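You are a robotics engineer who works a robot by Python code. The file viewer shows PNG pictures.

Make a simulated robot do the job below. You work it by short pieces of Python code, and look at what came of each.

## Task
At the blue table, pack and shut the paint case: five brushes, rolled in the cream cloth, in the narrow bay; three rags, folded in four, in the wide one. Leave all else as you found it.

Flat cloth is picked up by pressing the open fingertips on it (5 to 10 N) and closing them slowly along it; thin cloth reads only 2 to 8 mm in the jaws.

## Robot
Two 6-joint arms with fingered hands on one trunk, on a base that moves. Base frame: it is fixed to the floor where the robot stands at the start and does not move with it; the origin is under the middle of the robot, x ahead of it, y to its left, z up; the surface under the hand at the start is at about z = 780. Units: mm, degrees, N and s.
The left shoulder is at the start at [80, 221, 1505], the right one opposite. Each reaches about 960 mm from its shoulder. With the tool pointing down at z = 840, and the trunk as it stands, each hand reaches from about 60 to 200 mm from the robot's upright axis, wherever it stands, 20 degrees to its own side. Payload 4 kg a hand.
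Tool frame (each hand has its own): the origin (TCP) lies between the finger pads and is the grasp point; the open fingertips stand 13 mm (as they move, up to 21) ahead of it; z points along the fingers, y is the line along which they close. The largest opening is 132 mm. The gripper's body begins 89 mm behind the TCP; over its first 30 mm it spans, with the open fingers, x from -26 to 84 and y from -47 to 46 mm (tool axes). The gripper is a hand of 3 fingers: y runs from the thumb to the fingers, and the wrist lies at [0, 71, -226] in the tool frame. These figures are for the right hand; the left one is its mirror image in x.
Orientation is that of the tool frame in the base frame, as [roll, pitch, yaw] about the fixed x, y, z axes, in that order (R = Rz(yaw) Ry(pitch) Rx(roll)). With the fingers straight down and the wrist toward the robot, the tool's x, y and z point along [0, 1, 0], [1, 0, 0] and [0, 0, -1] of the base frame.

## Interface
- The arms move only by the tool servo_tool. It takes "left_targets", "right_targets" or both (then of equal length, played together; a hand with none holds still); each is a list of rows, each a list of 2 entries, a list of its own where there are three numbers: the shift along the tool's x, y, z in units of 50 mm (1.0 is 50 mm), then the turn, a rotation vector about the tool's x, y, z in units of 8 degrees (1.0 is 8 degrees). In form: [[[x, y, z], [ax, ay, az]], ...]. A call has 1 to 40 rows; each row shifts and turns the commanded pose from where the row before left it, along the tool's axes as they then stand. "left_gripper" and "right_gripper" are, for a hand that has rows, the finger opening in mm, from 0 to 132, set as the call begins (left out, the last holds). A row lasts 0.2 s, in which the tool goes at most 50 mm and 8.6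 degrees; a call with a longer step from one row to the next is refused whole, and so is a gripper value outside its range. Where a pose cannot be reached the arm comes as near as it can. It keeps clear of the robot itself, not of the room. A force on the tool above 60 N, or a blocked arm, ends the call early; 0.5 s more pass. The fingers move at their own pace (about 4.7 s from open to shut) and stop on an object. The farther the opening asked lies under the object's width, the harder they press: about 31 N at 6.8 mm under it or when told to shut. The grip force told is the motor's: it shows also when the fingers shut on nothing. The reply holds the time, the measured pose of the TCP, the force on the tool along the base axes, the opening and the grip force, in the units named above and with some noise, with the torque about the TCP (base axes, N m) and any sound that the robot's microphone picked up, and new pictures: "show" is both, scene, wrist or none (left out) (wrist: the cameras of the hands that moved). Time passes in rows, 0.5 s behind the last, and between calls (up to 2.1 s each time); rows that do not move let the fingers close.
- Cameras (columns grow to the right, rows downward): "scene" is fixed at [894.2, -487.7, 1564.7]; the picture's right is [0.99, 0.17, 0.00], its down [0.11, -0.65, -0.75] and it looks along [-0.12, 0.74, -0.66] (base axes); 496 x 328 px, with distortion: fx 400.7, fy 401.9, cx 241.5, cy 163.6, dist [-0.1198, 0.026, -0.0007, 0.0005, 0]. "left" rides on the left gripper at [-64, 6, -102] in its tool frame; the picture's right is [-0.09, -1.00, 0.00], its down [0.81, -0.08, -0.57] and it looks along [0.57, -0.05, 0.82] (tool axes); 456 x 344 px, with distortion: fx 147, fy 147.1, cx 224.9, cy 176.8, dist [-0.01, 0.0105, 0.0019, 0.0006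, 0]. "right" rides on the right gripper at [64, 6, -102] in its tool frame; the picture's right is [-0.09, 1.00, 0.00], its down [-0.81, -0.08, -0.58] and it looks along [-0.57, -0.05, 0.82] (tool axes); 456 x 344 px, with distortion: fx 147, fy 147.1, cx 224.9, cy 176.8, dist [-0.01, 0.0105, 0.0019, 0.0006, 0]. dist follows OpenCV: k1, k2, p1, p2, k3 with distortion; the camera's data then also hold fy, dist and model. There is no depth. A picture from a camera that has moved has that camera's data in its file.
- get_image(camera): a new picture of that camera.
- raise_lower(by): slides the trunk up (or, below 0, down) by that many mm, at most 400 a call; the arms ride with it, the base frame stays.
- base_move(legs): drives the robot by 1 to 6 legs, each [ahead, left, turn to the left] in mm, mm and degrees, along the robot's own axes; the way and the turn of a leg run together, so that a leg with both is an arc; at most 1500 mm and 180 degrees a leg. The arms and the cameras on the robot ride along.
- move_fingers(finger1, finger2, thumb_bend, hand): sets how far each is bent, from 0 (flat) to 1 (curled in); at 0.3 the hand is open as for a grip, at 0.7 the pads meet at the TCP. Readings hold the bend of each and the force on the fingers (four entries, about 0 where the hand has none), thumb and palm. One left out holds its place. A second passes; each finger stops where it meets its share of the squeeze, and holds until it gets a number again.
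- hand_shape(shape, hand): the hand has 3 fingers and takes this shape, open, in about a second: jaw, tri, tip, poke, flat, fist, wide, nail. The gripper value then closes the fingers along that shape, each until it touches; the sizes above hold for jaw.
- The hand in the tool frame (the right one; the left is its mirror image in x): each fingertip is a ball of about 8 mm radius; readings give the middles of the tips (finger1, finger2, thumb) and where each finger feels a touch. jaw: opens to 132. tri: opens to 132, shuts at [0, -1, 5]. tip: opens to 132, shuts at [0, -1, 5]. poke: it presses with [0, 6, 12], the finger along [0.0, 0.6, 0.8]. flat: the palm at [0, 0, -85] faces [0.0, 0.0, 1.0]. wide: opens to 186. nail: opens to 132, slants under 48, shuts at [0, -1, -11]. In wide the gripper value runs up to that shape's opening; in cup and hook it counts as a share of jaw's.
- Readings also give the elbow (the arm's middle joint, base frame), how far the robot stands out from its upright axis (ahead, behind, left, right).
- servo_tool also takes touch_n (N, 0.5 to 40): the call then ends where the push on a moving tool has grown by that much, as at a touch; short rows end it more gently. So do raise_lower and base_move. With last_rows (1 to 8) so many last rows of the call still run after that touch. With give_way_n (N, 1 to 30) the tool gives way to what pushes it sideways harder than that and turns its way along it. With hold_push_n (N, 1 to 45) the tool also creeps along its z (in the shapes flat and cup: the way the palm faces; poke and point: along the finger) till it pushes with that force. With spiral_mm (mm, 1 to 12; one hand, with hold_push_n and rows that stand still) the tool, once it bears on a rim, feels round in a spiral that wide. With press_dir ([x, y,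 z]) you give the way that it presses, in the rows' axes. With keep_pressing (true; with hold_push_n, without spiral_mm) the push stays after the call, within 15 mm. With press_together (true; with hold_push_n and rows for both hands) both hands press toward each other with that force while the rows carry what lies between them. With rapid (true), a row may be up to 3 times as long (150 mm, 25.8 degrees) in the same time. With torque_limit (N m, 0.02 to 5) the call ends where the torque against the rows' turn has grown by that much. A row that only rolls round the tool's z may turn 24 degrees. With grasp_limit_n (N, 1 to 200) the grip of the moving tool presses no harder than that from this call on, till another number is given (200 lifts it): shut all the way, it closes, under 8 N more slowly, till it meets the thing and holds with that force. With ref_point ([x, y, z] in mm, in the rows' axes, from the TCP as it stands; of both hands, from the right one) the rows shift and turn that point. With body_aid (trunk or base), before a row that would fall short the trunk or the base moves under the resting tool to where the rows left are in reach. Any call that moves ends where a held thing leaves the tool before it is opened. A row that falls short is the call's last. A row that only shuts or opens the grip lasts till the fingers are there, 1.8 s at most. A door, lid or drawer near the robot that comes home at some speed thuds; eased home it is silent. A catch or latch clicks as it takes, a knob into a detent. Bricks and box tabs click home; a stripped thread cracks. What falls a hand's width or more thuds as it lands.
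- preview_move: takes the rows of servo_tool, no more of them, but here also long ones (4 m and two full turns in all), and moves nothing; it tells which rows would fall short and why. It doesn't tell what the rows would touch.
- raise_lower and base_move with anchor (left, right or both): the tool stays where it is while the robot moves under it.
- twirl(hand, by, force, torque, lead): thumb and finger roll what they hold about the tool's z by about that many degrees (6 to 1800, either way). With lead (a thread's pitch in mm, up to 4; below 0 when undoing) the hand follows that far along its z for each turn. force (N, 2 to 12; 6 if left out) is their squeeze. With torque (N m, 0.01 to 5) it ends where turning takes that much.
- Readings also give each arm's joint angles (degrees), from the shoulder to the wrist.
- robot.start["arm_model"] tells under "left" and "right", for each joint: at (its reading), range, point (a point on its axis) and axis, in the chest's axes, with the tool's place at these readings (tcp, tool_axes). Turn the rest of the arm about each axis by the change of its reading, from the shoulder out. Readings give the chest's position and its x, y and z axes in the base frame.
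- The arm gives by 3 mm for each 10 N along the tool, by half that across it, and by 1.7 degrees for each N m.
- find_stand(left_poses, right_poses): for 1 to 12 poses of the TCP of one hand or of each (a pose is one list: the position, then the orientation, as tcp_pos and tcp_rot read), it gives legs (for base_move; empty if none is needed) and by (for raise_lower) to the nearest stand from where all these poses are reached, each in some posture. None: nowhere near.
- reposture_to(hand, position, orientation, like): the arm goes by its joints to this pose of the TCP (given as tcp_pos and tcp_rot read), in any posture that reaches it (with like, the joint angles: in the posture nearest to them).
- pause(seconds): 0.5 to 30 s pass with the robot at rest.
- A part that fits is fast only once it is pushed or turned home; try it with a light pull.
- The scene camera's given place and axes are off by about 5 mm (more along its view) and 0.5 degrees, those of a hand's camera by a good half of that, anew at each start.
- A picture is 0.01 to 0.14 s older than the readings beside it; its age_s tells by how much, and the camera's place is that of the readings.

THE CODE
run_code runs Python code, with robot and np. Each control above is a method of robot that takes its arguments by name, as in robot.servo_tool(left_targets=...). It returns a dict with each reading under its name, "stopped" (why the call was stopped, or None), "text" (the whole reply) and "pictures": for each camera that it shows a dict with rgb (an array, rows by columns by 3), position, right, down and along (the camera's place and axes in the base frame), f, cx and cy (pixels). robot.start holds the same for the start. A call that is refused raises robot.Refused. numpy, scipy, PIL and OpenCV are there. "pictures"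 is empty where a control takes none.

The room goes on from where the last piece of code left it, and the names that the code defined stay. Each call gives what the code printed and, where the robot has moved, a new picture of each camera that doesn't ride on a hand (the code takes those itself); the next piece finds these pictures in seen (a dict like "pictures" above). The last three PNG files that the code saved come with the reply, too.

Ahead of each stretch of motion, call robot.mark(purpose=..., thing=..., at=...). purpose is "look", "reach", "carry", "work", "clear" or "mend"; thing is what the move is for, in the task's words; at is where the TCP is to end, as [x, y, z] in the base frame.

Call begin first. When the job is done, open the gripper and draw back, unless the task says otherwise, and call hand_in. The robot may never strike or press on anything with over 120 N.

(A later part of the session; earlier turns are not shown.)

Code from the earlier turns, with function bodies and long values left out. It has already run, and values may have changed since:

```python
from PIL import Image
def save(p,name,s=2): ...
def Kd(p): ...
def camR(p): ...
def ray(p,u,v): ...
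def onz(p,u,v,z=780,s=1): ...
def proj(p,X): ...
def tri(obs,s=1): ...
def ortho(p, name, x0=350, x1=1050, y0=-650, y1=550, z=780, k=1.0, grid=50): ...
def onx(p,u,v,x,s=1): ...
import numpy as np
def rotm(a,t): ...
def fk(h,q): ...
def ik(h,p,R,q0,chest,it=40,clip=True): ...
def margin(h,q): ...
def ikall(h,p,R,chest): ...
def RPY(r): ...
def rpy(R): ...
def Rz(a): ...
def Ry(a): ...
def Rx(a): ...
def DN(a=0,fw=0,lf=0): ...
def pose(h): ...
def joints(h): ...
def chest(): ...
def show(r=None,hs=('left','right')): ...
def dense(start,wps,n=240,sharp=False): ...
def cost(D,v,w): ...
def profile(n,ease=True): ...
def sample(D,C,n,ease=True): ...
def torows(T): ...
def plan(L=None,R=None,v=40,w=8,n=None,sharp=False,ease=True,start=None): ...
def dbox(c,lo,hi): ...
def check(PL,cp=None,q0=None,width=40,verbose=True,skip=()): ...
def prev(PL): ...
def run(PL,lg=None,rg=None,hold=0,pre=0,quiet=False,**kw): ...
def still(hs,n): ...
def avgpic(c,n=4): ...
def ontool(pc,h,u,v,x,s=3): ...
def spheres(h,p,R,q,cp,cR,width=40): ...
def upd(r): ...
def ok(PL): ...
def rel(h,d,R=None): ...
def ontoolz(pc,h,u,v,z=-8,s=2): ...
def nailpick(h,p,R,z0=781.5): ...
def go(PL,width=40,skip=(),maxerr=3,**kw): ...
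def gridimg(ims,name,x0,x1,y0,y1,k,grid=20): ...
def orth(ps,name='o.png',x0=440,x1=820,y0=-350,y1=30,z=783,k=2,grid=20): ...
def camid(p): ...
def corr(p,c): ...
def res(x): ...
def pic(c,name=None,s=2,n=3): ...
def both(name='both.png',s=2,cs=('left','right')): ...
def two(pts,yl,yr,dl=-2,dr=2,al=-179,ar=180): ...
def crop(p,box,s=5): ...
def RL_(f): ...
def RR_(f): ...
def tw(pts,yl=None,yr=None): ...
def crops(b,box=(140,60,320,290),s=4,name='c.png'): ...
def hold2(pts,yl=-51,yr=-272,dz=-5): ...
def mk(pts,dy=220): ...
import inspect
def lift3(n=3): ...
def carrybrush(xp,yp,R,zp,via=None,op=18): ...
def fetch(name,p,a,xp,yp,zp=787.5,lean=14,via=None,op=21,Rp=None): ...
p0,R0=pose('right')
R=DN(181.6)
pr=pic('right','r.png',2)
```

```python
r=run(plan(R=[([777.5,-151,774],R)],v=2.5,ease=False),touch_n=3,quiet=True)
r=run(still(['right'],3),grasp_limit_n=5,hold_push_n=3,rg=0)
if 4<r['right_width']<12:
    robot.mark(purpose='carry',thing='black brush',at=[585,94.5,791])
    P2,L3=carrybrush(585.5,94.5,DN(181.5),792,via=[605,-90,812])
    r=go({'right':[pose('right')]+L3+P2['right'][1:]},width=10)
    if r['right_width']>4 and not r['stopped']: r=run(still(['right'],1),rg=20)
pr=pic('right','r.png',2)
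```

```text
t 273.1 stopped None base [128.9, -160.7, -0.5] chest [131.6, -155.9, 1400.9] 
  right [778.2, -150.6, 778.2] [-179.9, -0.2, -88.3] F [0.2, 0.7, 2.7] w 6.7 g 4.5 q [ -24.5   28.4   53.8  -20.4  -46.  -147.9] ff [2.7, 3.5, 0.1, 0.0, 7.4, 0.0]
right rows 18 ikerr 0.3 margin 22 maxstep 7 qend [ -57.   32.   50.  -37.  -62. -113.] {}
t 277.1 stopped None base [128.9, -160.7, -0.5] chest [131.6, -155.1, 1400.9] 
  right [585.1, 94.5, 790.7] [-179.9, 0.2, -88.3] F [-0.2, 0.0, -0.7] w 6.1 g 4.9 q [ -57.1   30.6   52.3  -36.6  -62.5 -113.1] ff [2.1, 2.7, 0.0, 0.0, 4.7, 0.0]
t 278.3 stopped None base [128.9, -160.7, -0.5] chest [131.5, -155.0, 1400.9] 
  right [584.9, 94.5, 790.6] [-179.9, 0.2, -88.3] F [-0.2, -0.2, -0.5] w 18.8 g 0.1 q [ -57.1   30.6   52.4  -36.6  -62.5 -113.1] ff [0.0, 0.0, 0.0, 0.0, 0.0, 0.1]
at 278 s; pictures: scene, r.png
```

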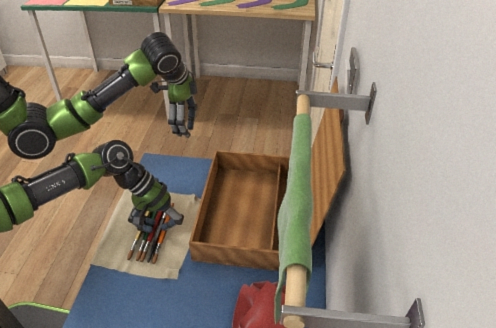

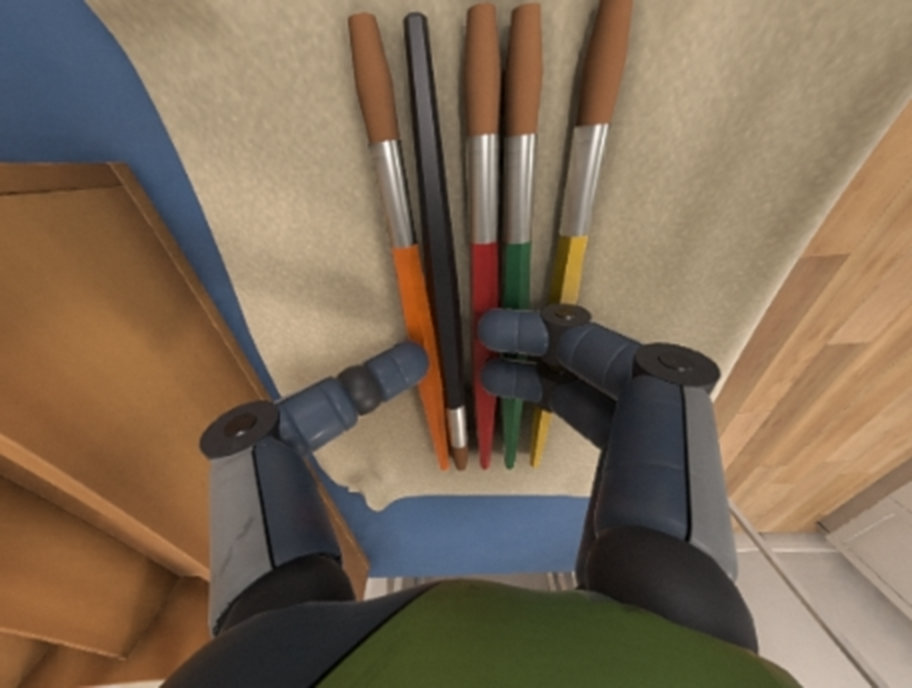

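```python
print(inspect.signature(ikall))
import types
def tst(L,R,n=30):
    PL=plan(L=L,R=R,v=45,w=8)
    check(PL,width=27)
    print('preview ok:',ok(PL), len(PL['left']))
print('inward'); tst([([662,192,860],DN(-105,10,-6)),([662,192,795],DN(-105,10,-6))],[([600,0,860],DN(130,10,6)),([662,-6,795],DN(105,10,6))])
print('inward stagger'); tst([([662,192,860],DN(-110,18,-5)),([662,192,795],DN(-110,18,-5))],[([600,0,860],DN(130,4,6)),([662,-6,795],DN(95,4,5))])
print('parallel'); tst([([630,270,900],DN(0,20,0)),([662,192,860],DN(90,10,0)),([662,192,795],DN(90,10,0))],[([590,50,850],DN(160,4,0)),([640,0,860],DN(110,10,0)),([662,-6,795],DN(90,10,3))])
```

```text
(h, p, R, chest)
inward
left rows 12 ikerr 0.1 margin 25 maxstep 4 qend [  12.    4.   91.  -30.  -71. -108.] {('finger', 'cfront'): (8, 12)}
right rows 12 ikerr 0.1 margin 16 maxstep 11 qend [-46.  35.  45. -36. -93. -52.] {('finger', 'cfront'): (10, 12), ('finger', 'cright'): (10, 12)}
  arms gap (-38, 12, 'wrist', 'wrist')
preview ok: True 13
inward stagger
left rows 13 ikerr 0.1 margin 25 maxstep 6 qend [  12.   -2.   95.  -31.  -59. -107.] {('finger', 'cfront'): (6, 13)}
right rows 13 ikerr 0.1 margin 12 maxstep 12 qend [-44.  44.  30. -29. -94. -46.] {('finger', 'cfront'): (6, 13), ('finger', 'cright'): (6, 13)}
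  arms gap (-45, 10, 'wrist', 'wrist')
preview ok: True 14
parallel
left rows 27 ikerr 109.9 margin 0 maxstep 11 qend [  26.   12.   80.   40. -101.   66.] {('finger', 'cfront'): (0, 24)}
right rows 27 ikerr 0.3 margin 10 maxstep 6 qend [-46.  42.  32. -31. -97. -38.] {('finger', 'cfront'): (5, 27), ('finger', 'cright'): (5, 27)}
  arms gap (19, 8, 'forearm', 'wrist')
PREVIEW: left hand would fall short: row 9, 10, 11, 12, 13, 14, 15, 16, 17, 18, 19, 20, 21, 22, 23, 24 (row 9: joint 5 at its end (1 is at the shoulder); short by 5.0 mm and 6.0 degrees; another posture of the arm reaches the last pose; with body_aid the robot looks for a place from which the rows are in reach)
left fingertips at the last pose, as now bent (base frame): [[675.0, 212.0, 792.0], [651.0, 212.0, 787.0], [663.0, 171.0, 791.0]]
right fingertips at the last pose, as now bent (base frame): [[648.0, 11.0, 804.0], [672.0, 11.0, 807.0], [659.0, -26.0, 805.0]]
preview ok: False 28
at 278 s; pictures: scene
```

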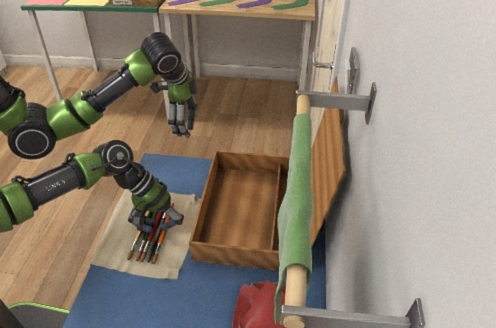

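```python
robot.mark(purpose='reach',thing='cream cloth, far corners',at=[630,-12,868])
p0,R0=pose('right')
r=go(plan(R=[(p0+[0,0,25],R0),([605,45,850],DN(160,4,2)),([630,-12,868],DN(128,8,6))],L=[([635,225,880],DN(-105,10,-7))],v=30,w=8),width=27,lg=27,quiet=True)
r=robot.hand_shape(shape='jaw',hand='right'); upd(r)
r=robot.base_move(legs=[[0,285,0.5]],anchor='both'); upd(r)
print(r['stopped'], r['robot x, y, heading'], r['chest position'], r['stands out'])
print(pose('left')[0],pose('right')[0],joints('left'),joints('right'))
b=both('b.png')
```

```text
left rows 10 ikerr 0.3 margin 25 maxstep 2 qend [  18.    3.  107.  -25.  -81. -120.] {}
right rows 10 ikerr 0.3 margin 19 maxstep 6 qend [-49.  24.  75. -41. -96. -81.] {}
  arms gap (19, 3, 'forearm', 'wrist')
None [129.7, 128.4, 0.4] [130.6, 127.0, 1400.9] [560.0, 290.0, 320.0, 310.0]
[635.6 223.5 880.3] [630.1 -13.5 868.3] [ -24.7    4.9  104.2  -38.4 -102.   -86.5] [ -17.6   -1.9  109.4  -34.3  -84.5 -109.6]
at 288 s; pictures: scene, b.png
```

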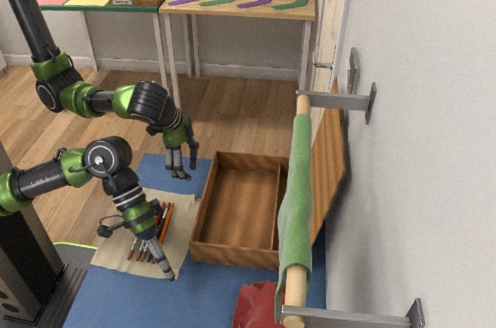

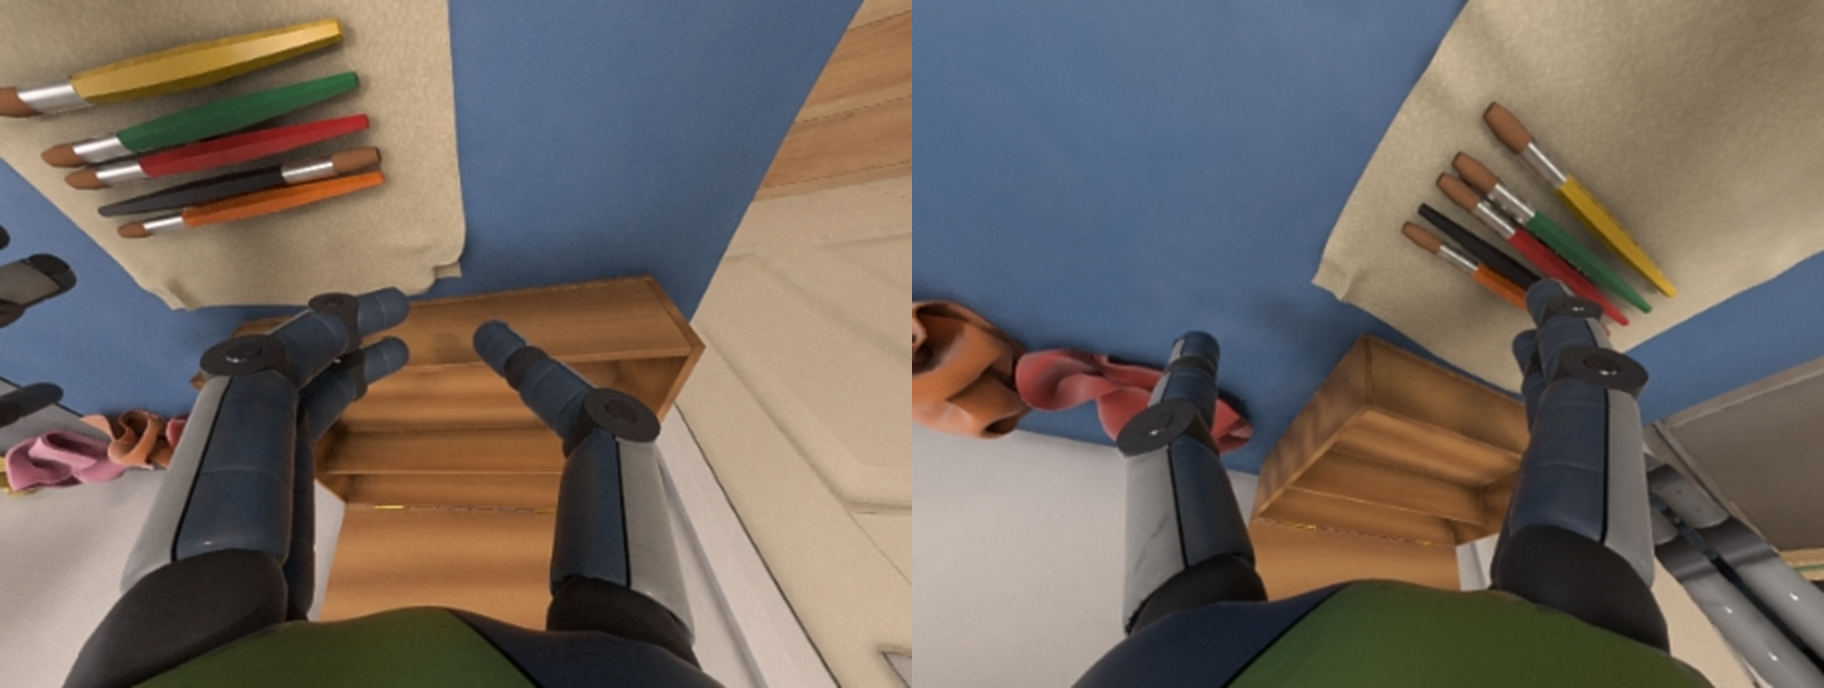

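```python
orth(b,name='o.png',x0=480,x1=720,y0=-80,y1=270,z=782,k=3)
print([ (j['range']) for j in robot.start['arm_model']['left']['joints']] if 'joints' in robot.start['arm_model']['left'] else robot.start['arm_model']['left'].keys())
for dz in (0,50,100):
    print('dz',dz)
    RL,RR=DN(-108,10,-6),DN(108,10,6)
    RL2,RR2=DN(-108,6,-12),DN(108,6,12)
    PL=plan(L=[([662,196,795],RL),([620,190,845],RL2),([517,188,800],RL2),([462,200,795],DN(-108,0,-6)),([550,195,900],RL2)],R=[([662,-9,795],RR),([620,-3,845],RR2),([517,0,800],RR2),([462,-10,795],DN(108,0,6)),([550,-5,900],RR2)],v=30,sharp=True)
    c0,cR=chest()
    check(PL,cp=c0+np.array([0,0,dz]),width=10)
```

```text
dict_keys(['at', 'range', 'point', 'axis', 'slides', 'tcp', 'tool_axes'])
dz 0
left rows 18 ikerr 0.2 margin 6 maxstep 7 qend [ -30.   -3.  117.  -34. -109.  -87.] {('finger', 'cfront'): (8, 4)}
right rows 18 ikerr 0.2 margin 10 maxstep 9 qend [ -20.   -7.  122.  -32. -105.  -95.] {}
  arms gap (-33, 4, 'wrist', 'wrist')
dz 50
left rows 18 ikerr 0.2 margin 13 maxstep 7 qend [ -30.   -5.  110.  -32. -102.  -82.] {('finger', 'cfront'): (8, 4)}
right rows 18 ikerr 0.2 margin 18 maxstep 9 qend [-20.  -9. 115. -31. -97. -90.] {}
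  arms gap (-31, 4, 'wrist', 'wrist')
dz 100
left rows 18 ikerr 0.2 margin 20 maxstep 9 qend [-30.  -5. 103. -32. -95. -78.] {('finger', 'cfront'): (8, 4)}
right rows 18 ikerr 0.2 margin 25 maxstep 9 qend [-20. -10. 107. -31. -90. -86.] {}
  arms gap (-29, 4, 'wrist', 'wrist')
at 288 s; pictures: none, as the robot has not moved
```

View /workdir/runs/start0/o.png

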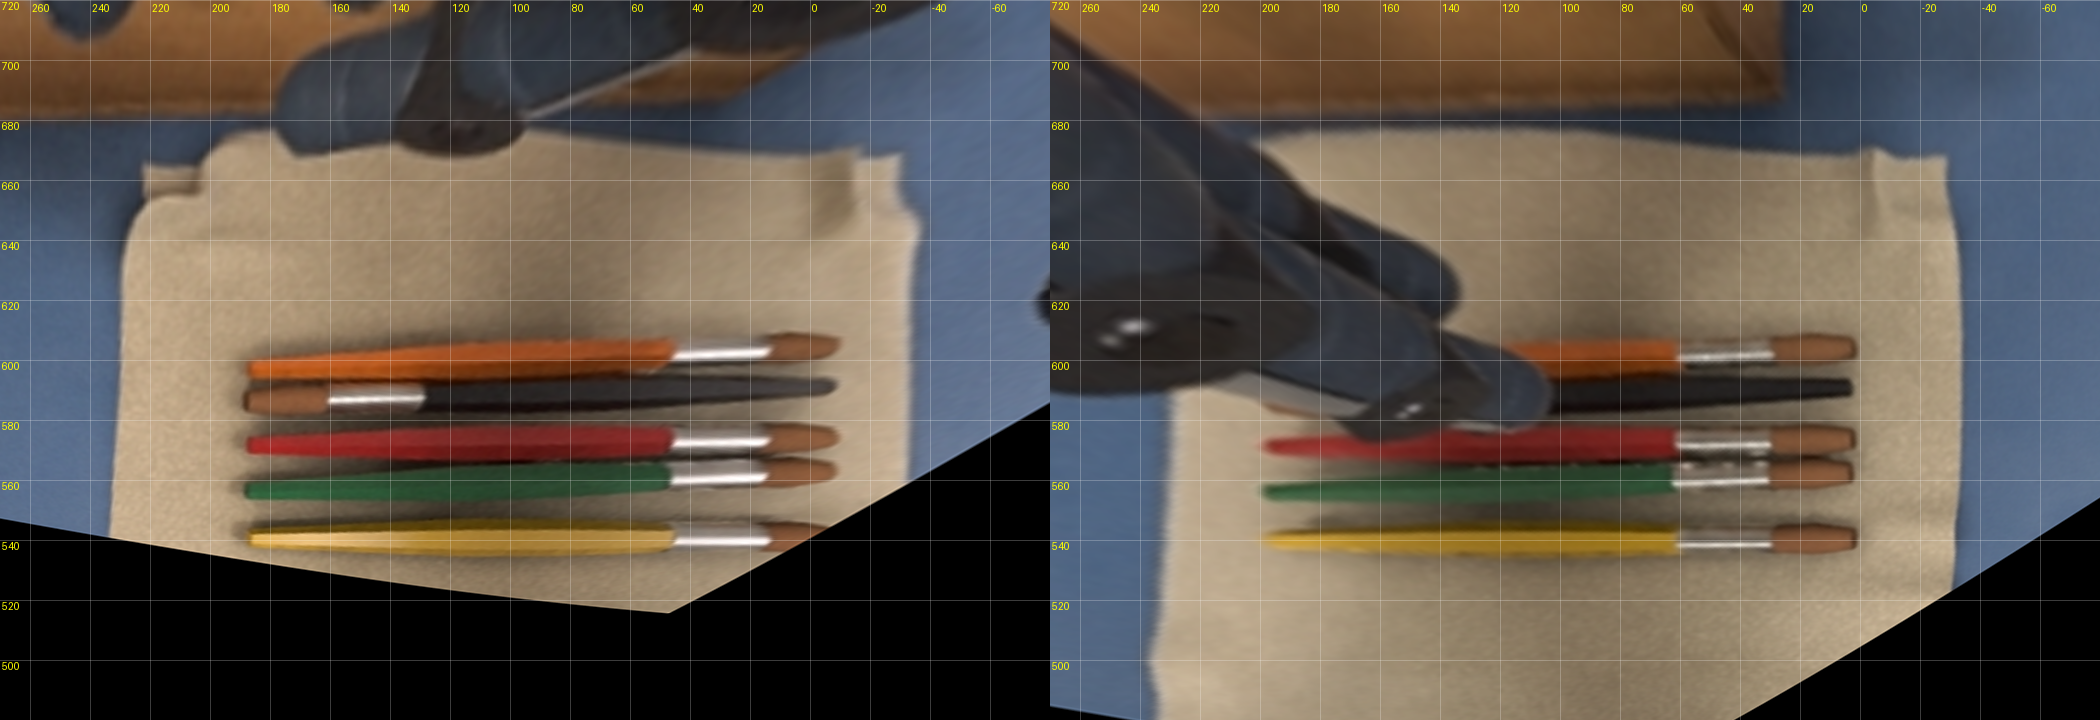

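```python
RL,RR=DN(-101,9,-6),DN(101,9,6)
robot.mark(purpose='reach',thing='cream cloth, far corners',at=[660,-6,795])
PL=plan(L=[([645,212,868],RL),([660,200,825],RL),([660,199,802],RL)],R=[([636,-14,864],DN(112,8,6)),([656,-8,835],RR),([660,-6,802],RR)],n=18)
r=go(PL,width=27,lg=27,rg=27,grasp_limit_n=20)
b=both('b.png')
```

```text
left rows 18 ikerr 0.1 margin 12 maxstep 2 qend [-26.  11.  83. -37. -95. -74.] {('finger', 'cfront'): (8, 13)}
right rows 18 ikerr 0.2 margin 19 maxstep 3 qend [-18.   7.  89. -37. -91. -81.] {('finger', 'cfront'): (11, 18), ('finger', 'cright'): (11, 18)}
  arms gap (-41, 17, 'wrist', 'wrist')
t 292.7 stopped None base [129.7, 128.3, 0.4] chest [131.0, 127.0, 1400.9] 
  left [660.5, 198.6, 802.2] [175.6, -10.1, -10.2] F [0.7, 0.4, 0.9] w 26.1 g 0.1 q [-26.2  10.2  84.8 -37.1 -95.  -74.5] ff [0.0, 0.0, 0.1, 0.0, 0.1, 0.2]
  right [660.0, -6.4, 801.8] [175.7, 9.8, -169.8] F [0.4, 0.6, -0.3] w 27.5 g 0.1 q [-18.    6.1  89.8 -36.8 -91.6 -81.1] ff [0.0, 0.0, 0.1, 0.1, 0.0, 0.0]
at 293 s; pictures: scene, b.png
```

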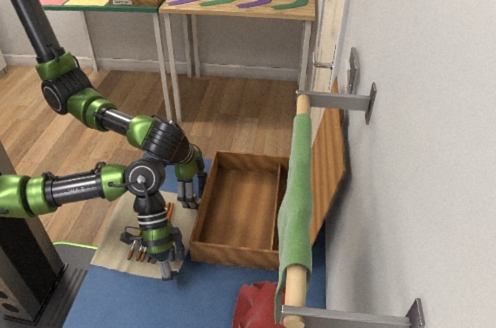

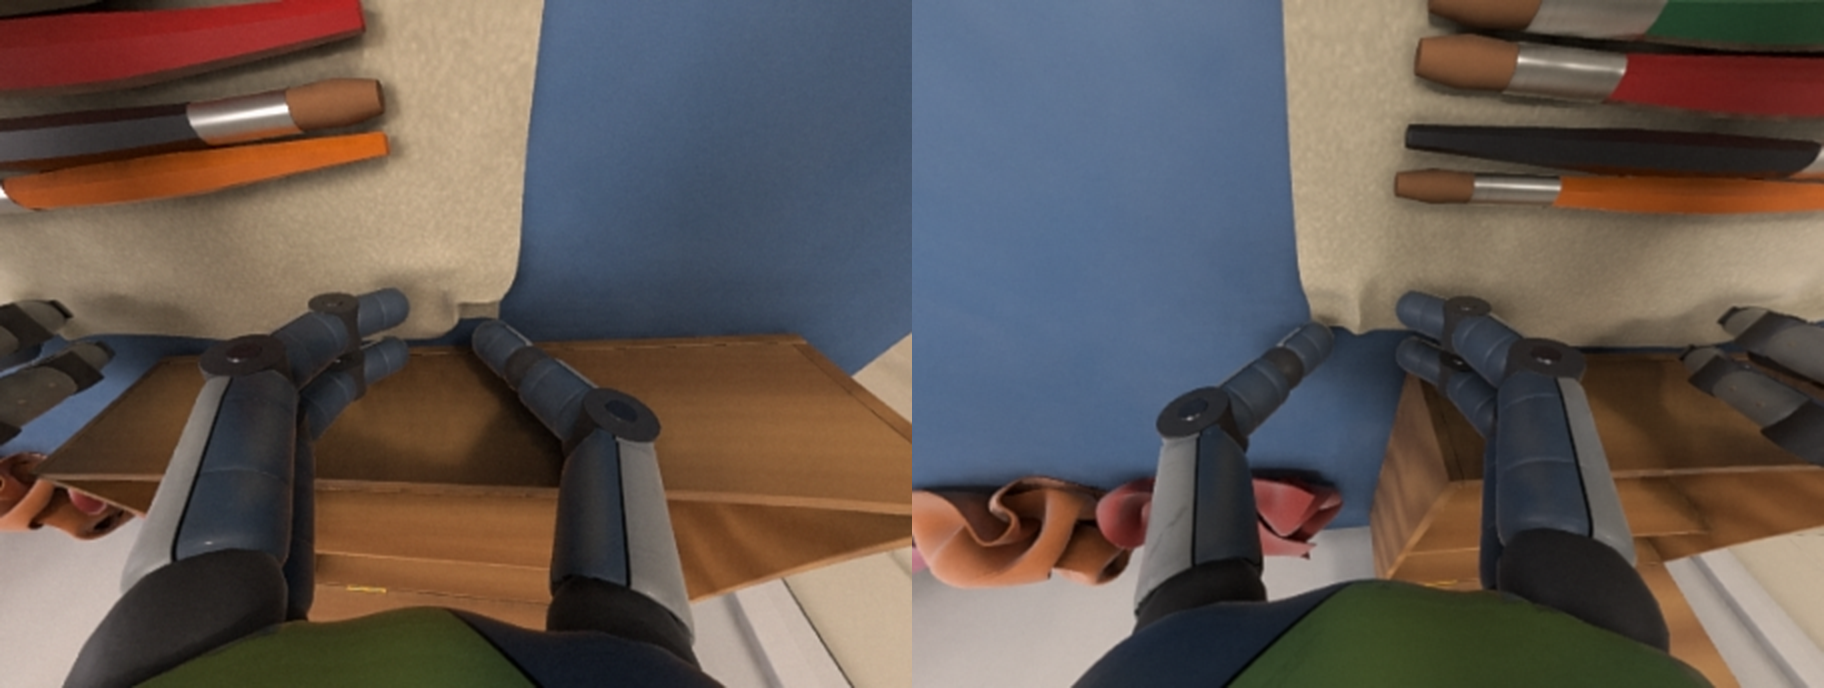

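```python
for h,p in zip(('left','right'),b):
    P,R=pose(h); print(h,[np.round(P+R@np.array(t),1) for t in r[h+'_fingertips']])
print('L corner',[np.round(onz(b[0],u,v,782,2)[:2]) for u,v in [(497,317),(460,318),(500,300),(440,334),(400,338)]])
print('R corner',[np.round(onz(b[1],u-912,v,782,2)[:2]) for u,v in [(1308,312),(1335,327),(1360,333),(1400,331)]])
print('wall',[np.round(onz(b[0],u,v,780,2)[:2]) for u,v in [(430,348),(600,340)]])
```

```text
left [array([646.1, 179.7, 797.2]), array([668.9, 176.2, 800.1]), array([665.1, 220.4, 796.6])]
right [array([645.5,  13. , 796.8]), array([667.9,  16.8, 800.5]), array([665.5, -28.5, 796.3])]
L corner [array([664., 222.]), array([664., 205.]), array([655., 223.]), array([673., 195.]), array([676., 174.])]
R corner [array([660., -29.]), array([668., -16.]), array([671.,  -4.]), array([670.,  16.])]
wall [array([685., 188.]), array([681., 270.])]
at 293 s; pictures: none, as the robot has not moved
```

```python
RL,RR=DN(-97,3,-6),DN(97,3,6)
PL=plan(L=[([658.5,197,799],RL),([658.5,197,789],RL)],R=[([658.5,-4,799],RR),([658.5,-4,789],RR)],v=3,w=3,ease=False,sharp=True)
r=go(PL,width=27,touch_n=3)
robot.mark(purpose='work',thing='cream cloth, pinch far corners',at=[658.5,7,794])
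r=run(still(['left','right'],2),hold_push_n=6.5)
pL,_=pose('left'); pR,_=pose('right')
PL=plan(L=[(pL+[0,-11,0],DN(-97,3,-9))],R=[(pR+[0,11,0],DN(97,3,9))],n=4,ease=False)
if ok(PL): r=run(PL,hold=3,lg=0,rg=0,hold_push_n=6.5,grasp_limit_n=20)
b=both('b.png')
```

```text
left rows 6 ikerr 0.1 margin 16 maxstep 2 qend [-25.  15.  76. -34. -98. -74.] {('finger', 'cfront'): (8, 0)}
right rows 6 ikerr 0.1 margin 18 maxstep 2 qend [-17.  11.  82. -35. -96. -81.] {('finger', 'cfront'): (11, 6), ('finger', 'cright'): (11, 6)}
  arms gap (-47, 3, 'wrist', 'wrist')
t 294.3 stopped stopped in row 6 (right hand): the force on the tool changed by as much as was asked; the commanded pose now lies on the row's line, as far along as the tool got base [129.7, 128.3, 0.4] chest [131.6, 126.9, 1400.7] 
  left [658.6, 198.3, 796.9] [174.9, -3.7, -6.7] F [0.2, 0.9, 0.8] w 27.3 g 0.1 q [ -25.2   14.2   79.2  -34.7 -100.   -74.8] ff [0.0, 0.1, 0.1, 0.0, 0.1, 0.0]
  right [658.9, -3.1, 797.3] [174.4, 3.7, -173.4] F [0.0, 0.6, 0.9] w 27.8 g 0.0 q [-17.4  10.2  84.7 -34.7 -97.1 -81.4] ff [0.0, 0.0, 0.0, 0.0, 0.0, 0.0]
t 295.4 stopped None base [129.7, 128.3, 0.4] chest [129.4, 127.1, 1401.0] 
  left [658.2, 198.6, 797.2] [174.8, -3.7, -6.7] F [-0.1, 3.4, 7.9] w 26.1 g 0.1 q [-25.   14.4  78.8 -34.5 -99.9 -74.9] ff [0.0, 0.1, 0.1, 0.1, 6.9, 0.0]
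  right [658.5, -2.6, 796.8] [174.7, 3.9, -173.5] F [-0.2, -1.8, 6.9] w 28.4 g 0.1 q [-17.5  10.3  84.2 -35.  -96.9 -81. ] ff [0.0, 0.1, 0.0, 0.0, 4.2, 0.0]
t 297.4 stopped None base [129.7, 128.3, 0.4] chest [129.9, 127.2, 1400.9] 
  left [658.0, 187.6, 795.7] [171.6, -4.0, -6.3] F [0.4, 1.5, 4.3] w 0.0 g 20.4 q [-24.8  14.1  79.3 -31.5 -99.  -74.3] ff [0.1, 0.0, 0.0, 0.0, 4.6, 0.1]
  right [658.9, 8.5, 795.6] [171.3, 3.9, -173.3] F [-0.6, 0.5, 6.3] w 0.0 g 19.5 q [-17.2  10.4  84.3 -31.7 -96.3 -81.2] ff [3.3, 0.0, 0.0, 0.1, 0.1, 0.0]
at 297 s; pictures: scene, b.png
```

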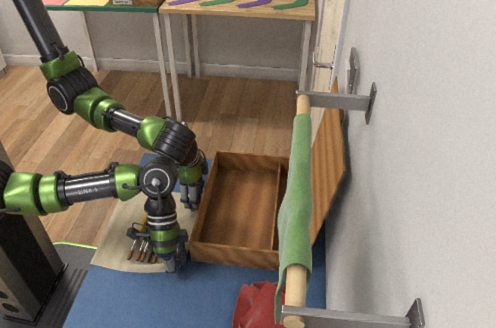

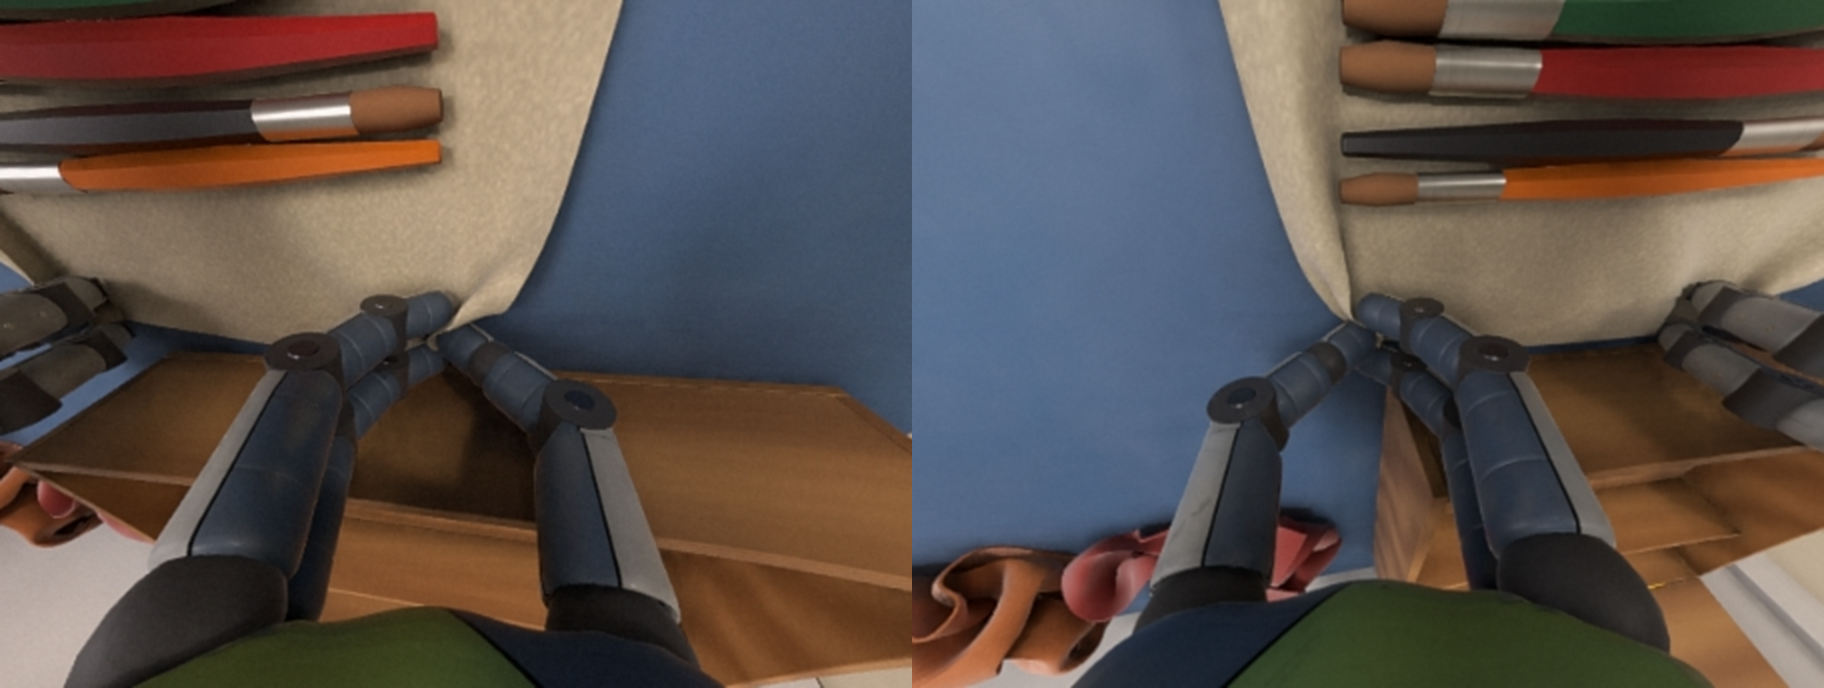

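```python
def two(pts,yl,yr,a=97):
    L=[([x,yl,z],DN(-a,fw,-t)) for x,z,fw,t in pts]; R=[([x,yr,z],DN(a,fw,t)) for x,z,fw,t in pts]
    return L,R
robot.mark(purpose='work',thing='cream cloth, fold far edge over the brushes',at=[555,8,832])
L,R=two([(648,818,6,11),(612,841,10,13),(578,841,13,13),(555,832,15,13)],188,8)
r=go(plan(L=L,R=R,v=10,w=3),width=0)
b=both('b.png')
```

```text
left rows 15 ikerr 0.3 margin 13 maxstep 3 qend [ -33.   -7.  108.  -33. -101.  -64.] {('finger', 'cfront'): (8, 0)}
right rows 15 ikerr 0.3 margin 16 maxstep 3 qend [-23. -11. 113. -32. -96. -71.] {('finger', 'cfront'): (9, 0), ('finger', 'cright'): (9, 0)}
  arms gap (-46, 0, 'wrist', 'wrist')
t 300.9 stopped None base [129.7, 128.3, 0.4] chest [129.4, 127.0, 1400.9] 
  left [555.3, 187.6, 831.3] [167.8, -16.0, -3.5] F [1.1, 1.0, 0.9] w 0.0 g 20.0 q [ -32.7   -7.2  109.2  -32.4 -100.8  -63.8] ff [0.0, 0.0, 0.0, 0.0, 0.1, 0.0]
  right [554.4, 8.4, 829.0] [168.1, 16.3, -176.5] F [1.1, 0.8, -1.0] w 0.0 g 19.3 q [-23.2 -12.  113.2 -32.  -95.4 -70.6] ff [0.0, 0.1, 0.0, 0.1, 0.0, 0.1]
at 301 s; pictures: scene, b.png
```

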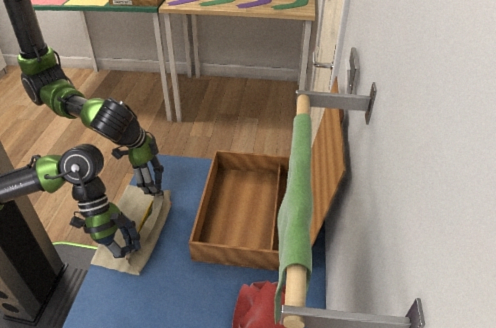

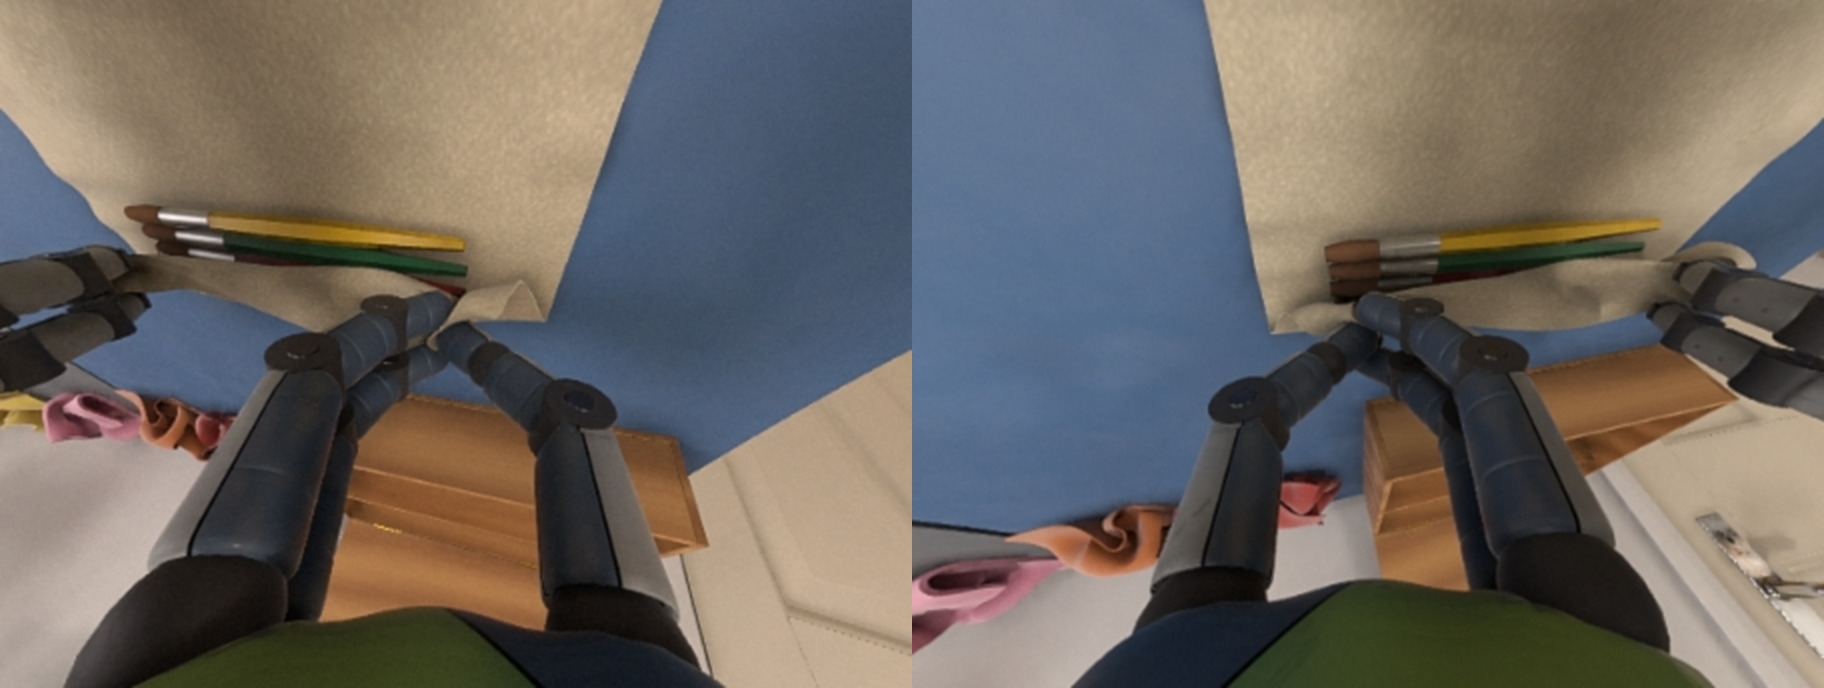

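```python
ps=pic('scene'); crop(ps,(80,170,200,290),8)
print('yellow',np.round(onz(b[0],464,244,786,2)),np.round(onz(b[1],1326-912,252,786,2)))
print('green',np.round(onz(b[0],466,271,786,2)),np.round(onz(b[1],1329-912,272,786,2)))
print('red',np.round(onz(b[0],462,291,786,2)),np.round(onz(b[1],1330-912,288,786,2)))
print('fold L,R',np.round(onz(b[0],545,320,783,2)),np.round(onz(b[1],1271-912,333,783,2)))
for z in (810,820,825): print(z,'edge',np.round(onz(b[0],300,266,z,2)),np.round(onz(b[0],380,268,z,2)),np.round(onz(b[1],1530-912,266,z,2)),np.round(onz(b[1],1440-912,285,z,2)))
```

```text
yellow [538. 188. 786.] [537.   1. 786.]
green [552. 189. 786.] [548.   2. 786.]
red [565. 187. 786.] [558.   2. 786.]
fold L,R [580. 233. 783.] [587. -34. 783.]
810 edge [542. 117. 810.] [539. 157. 810.] [539.  94. 810.] [545.  50. 810.]
820 edge [535. 127. 820.] [531. 162. 820.] [532.  83. 820.] [536.  43. 820.]
825 edge [531. 132. 825.] [528. 165. 825.] [528.  78. 825.] [532.  40. 825.]
at 301 s; pictures: none, as the robot has not moved
```

View /workdir/runs/start0/c.png

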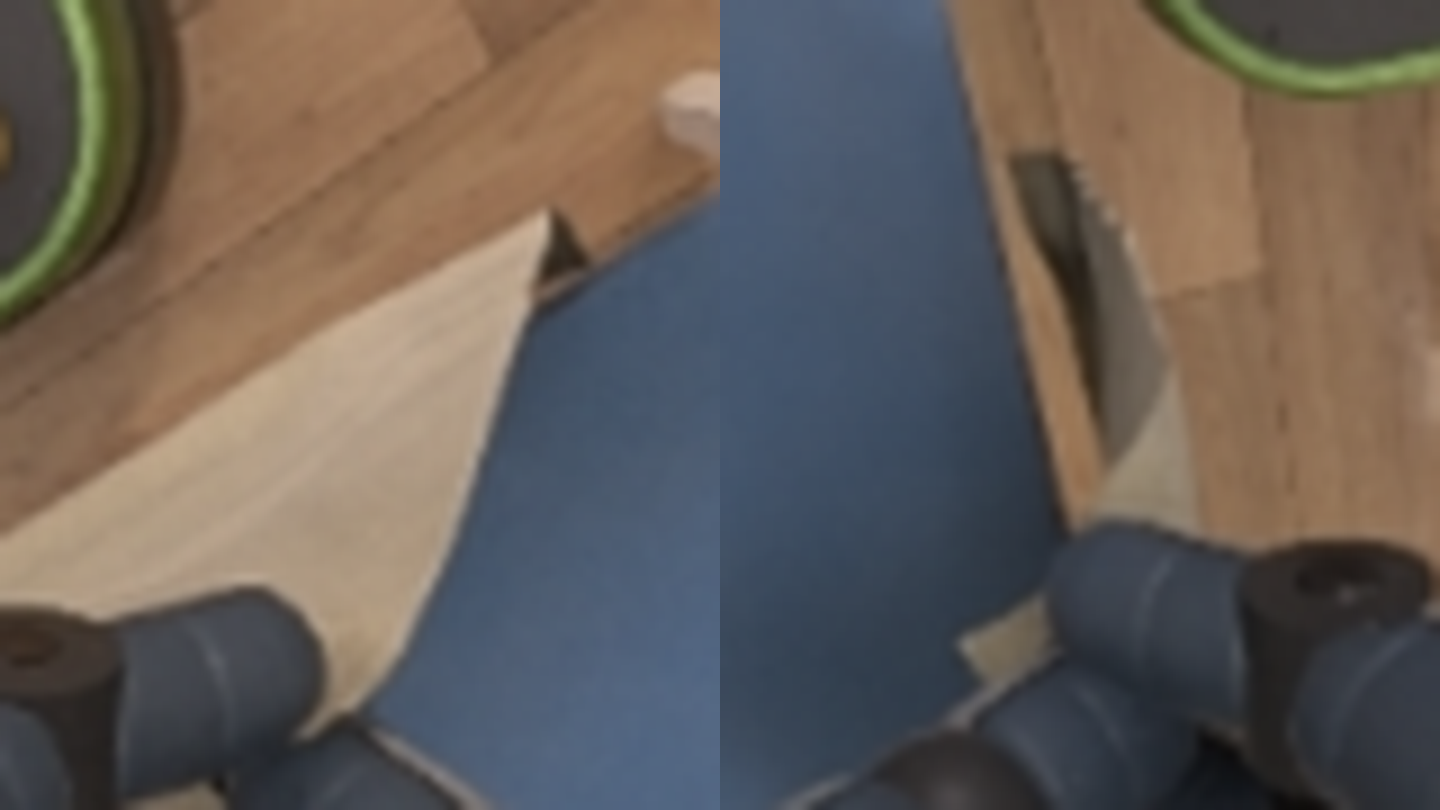

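```python
def cv(p,box,s=6,name='c.png'):
    x0,y0,x1,y1=box
    Image.fromarray(p['rgb'][y0:y1,x0:x1]).resize(((x1-x0)*s,(y1-y0)*s),Image.LANCZOS).save(name)
robot.mark(purpose='work',thing='cream cloth, fold far edge over the brushes',at=[529,8,805])
L,R=two([(538,820,17,13),(529,806.5,18,12)],188,8)
r=go(plan(L=L,R=R,v=8,w=3),width=0)
b=both('b.png'); ps=pic('scene'); cv(ps,(70,170,200,290),7)
```

```text
left rows 6 ikerr 0.2 margin 15 maxstep 2 qend [-37. -11. 108. -35. -98. -56.] {}
right rows 6 ikerr 0.1 margin 20 maxstep 2 qend [-27. -16. 112. -35. -92. -63.] {}
  arms gap (-21, 6, 'wrist', 'wrist')
t 302.5 stopped None base [129.7, 128.3, 0.4] chest [129.0, 127.1, 1400.9] 
  left [528.6, 188.4, 806.3] [169.6, -18.9, -3.6] F [0.4, 0.1, 1.0] w 0.0 g 20.2 q [-37.4 -11.7 108.5 -35.  -97.6 -56. ] ff [0.0, 0.0, 0.0, 0.0, 0.0, 0.0]
  right [528.7, 8.4, 807.0] [169.7, 19.1, -176.6] F [1.5, 0.4, 2.2] w 0.0 g 19.6 q [-27.4 -16.9 112.8 -34.8 -91.8 -62.8] ff [0.0, 0.0, 0.0, 0.1, 0.0, 0.0]
at 303 s; pictures: scene, b.png, c.png
```

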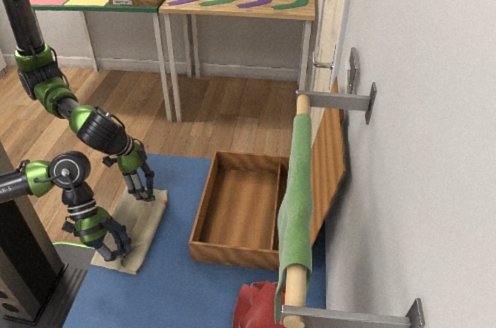

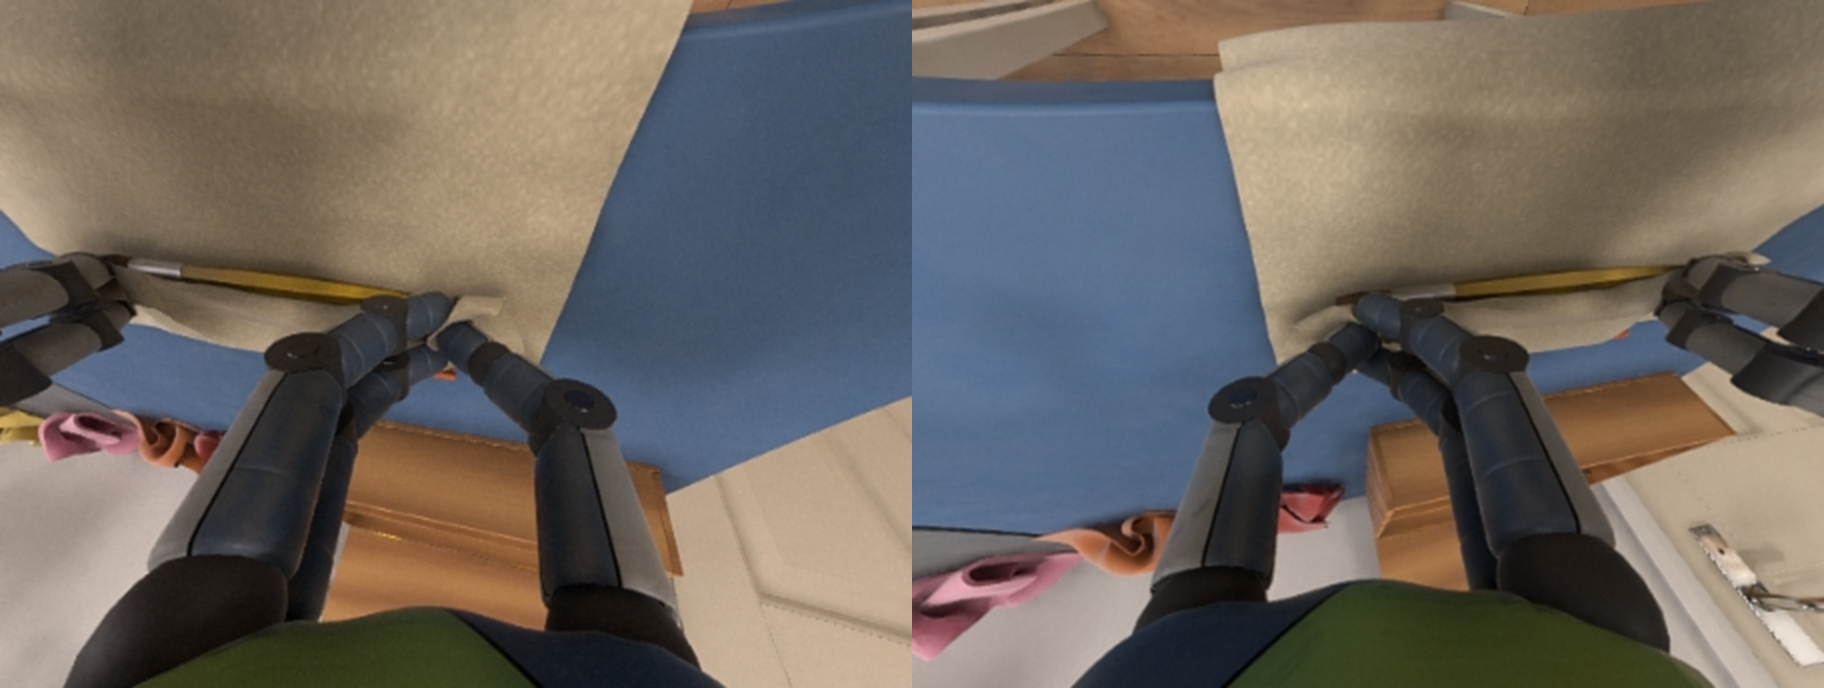

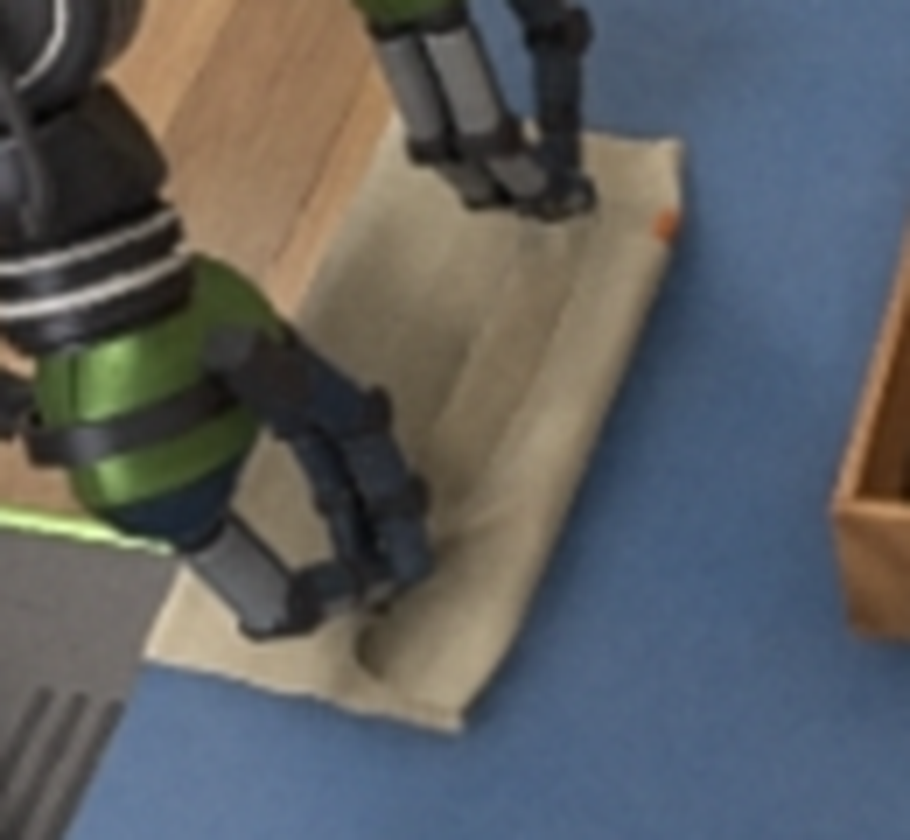

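```python
for z in (797,802,807): print(z,'edge',np.round(onz(b[0],250,293,z,2)),np.round(onz(b[0],330,303,z,2)),np.round(onz(b[1],1570-912,292,z,2)),np.round(onz(b[1],1490-912,303,z,2)))
print('yellow',np.round(onz(b[1],1338-912,299,786,2)),np.round(onz(b[0],250,278,786,2)))
robot.mark(purpose='clear',thing='cream cloth',at=[520,-4,835])
L=[([527,194,807],DN(-97,18,-12)),([522,200,835],DN(-98,14,-10))]; R=[([527,2,807.5],DN(97,18,12)),([522,-4,835],DN(98,14,10))]
r=go(plan(L=L,R=R,v=6,w=3),width=26,lg=26,rg=26,pre=2)
b=both('b.png'); ps=pic('scene'); cv(ps,(70,170,200,290),7)
```

```text
797 edge [523.  99. 797.] [523. 138. 797.] [524. 112. 797.] [525.  71. 797.]
802 edge [518. 106. 802.] [518. 142. 802.] [519. 105. 802.] [520.  66. 802.]
807 edge [513. 113. 807.] [513. 147. 807.] [513.  98. 807.] [514.  62. 807.]
yellow [522.   2. 786.] [524.  91. 786.]
left rows 8 ikerr 0.1 margin 11 maxstep 2 qend [ -35.  -10.  112.  -36. -104.  -64.] {}
right rows 8 ikerr 0.1 margin 17 maxstep 2 qend [-25. -15. 117. -35. -98. -72.] {}
  arms gap (-21, 0, 'wrist', 'wrist')
t 306.3 stopped None base [129.7, 128.3, 0.4] chest [129.4, 126.9, 1400.9] 
  left [522.3, 199.8, 834.8] [172.1, -15.2, -5.3] F [0.5, 1.0, 0.3] w 25.8 g 0.1 q [ -36.4  -10.8  112.9  -36.2 -104.5  -63.5] ff [0.0, 0.1, 0.1, 0.0, 0.0, 0.0]
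  right [522.8, -4.2, 834.5] [171.6, 15.2, -174.7] F [0.5, 0.5, -1.6] w 27.0 g 0.1 q [-25.5 -16.1 117.4 -35.1 -97.8 -71.1] ff [0.0, 0.0, 0.0, 0.0, 0.0, 0.0]
at 306 s; pictures: scene, b.png, c.png
```

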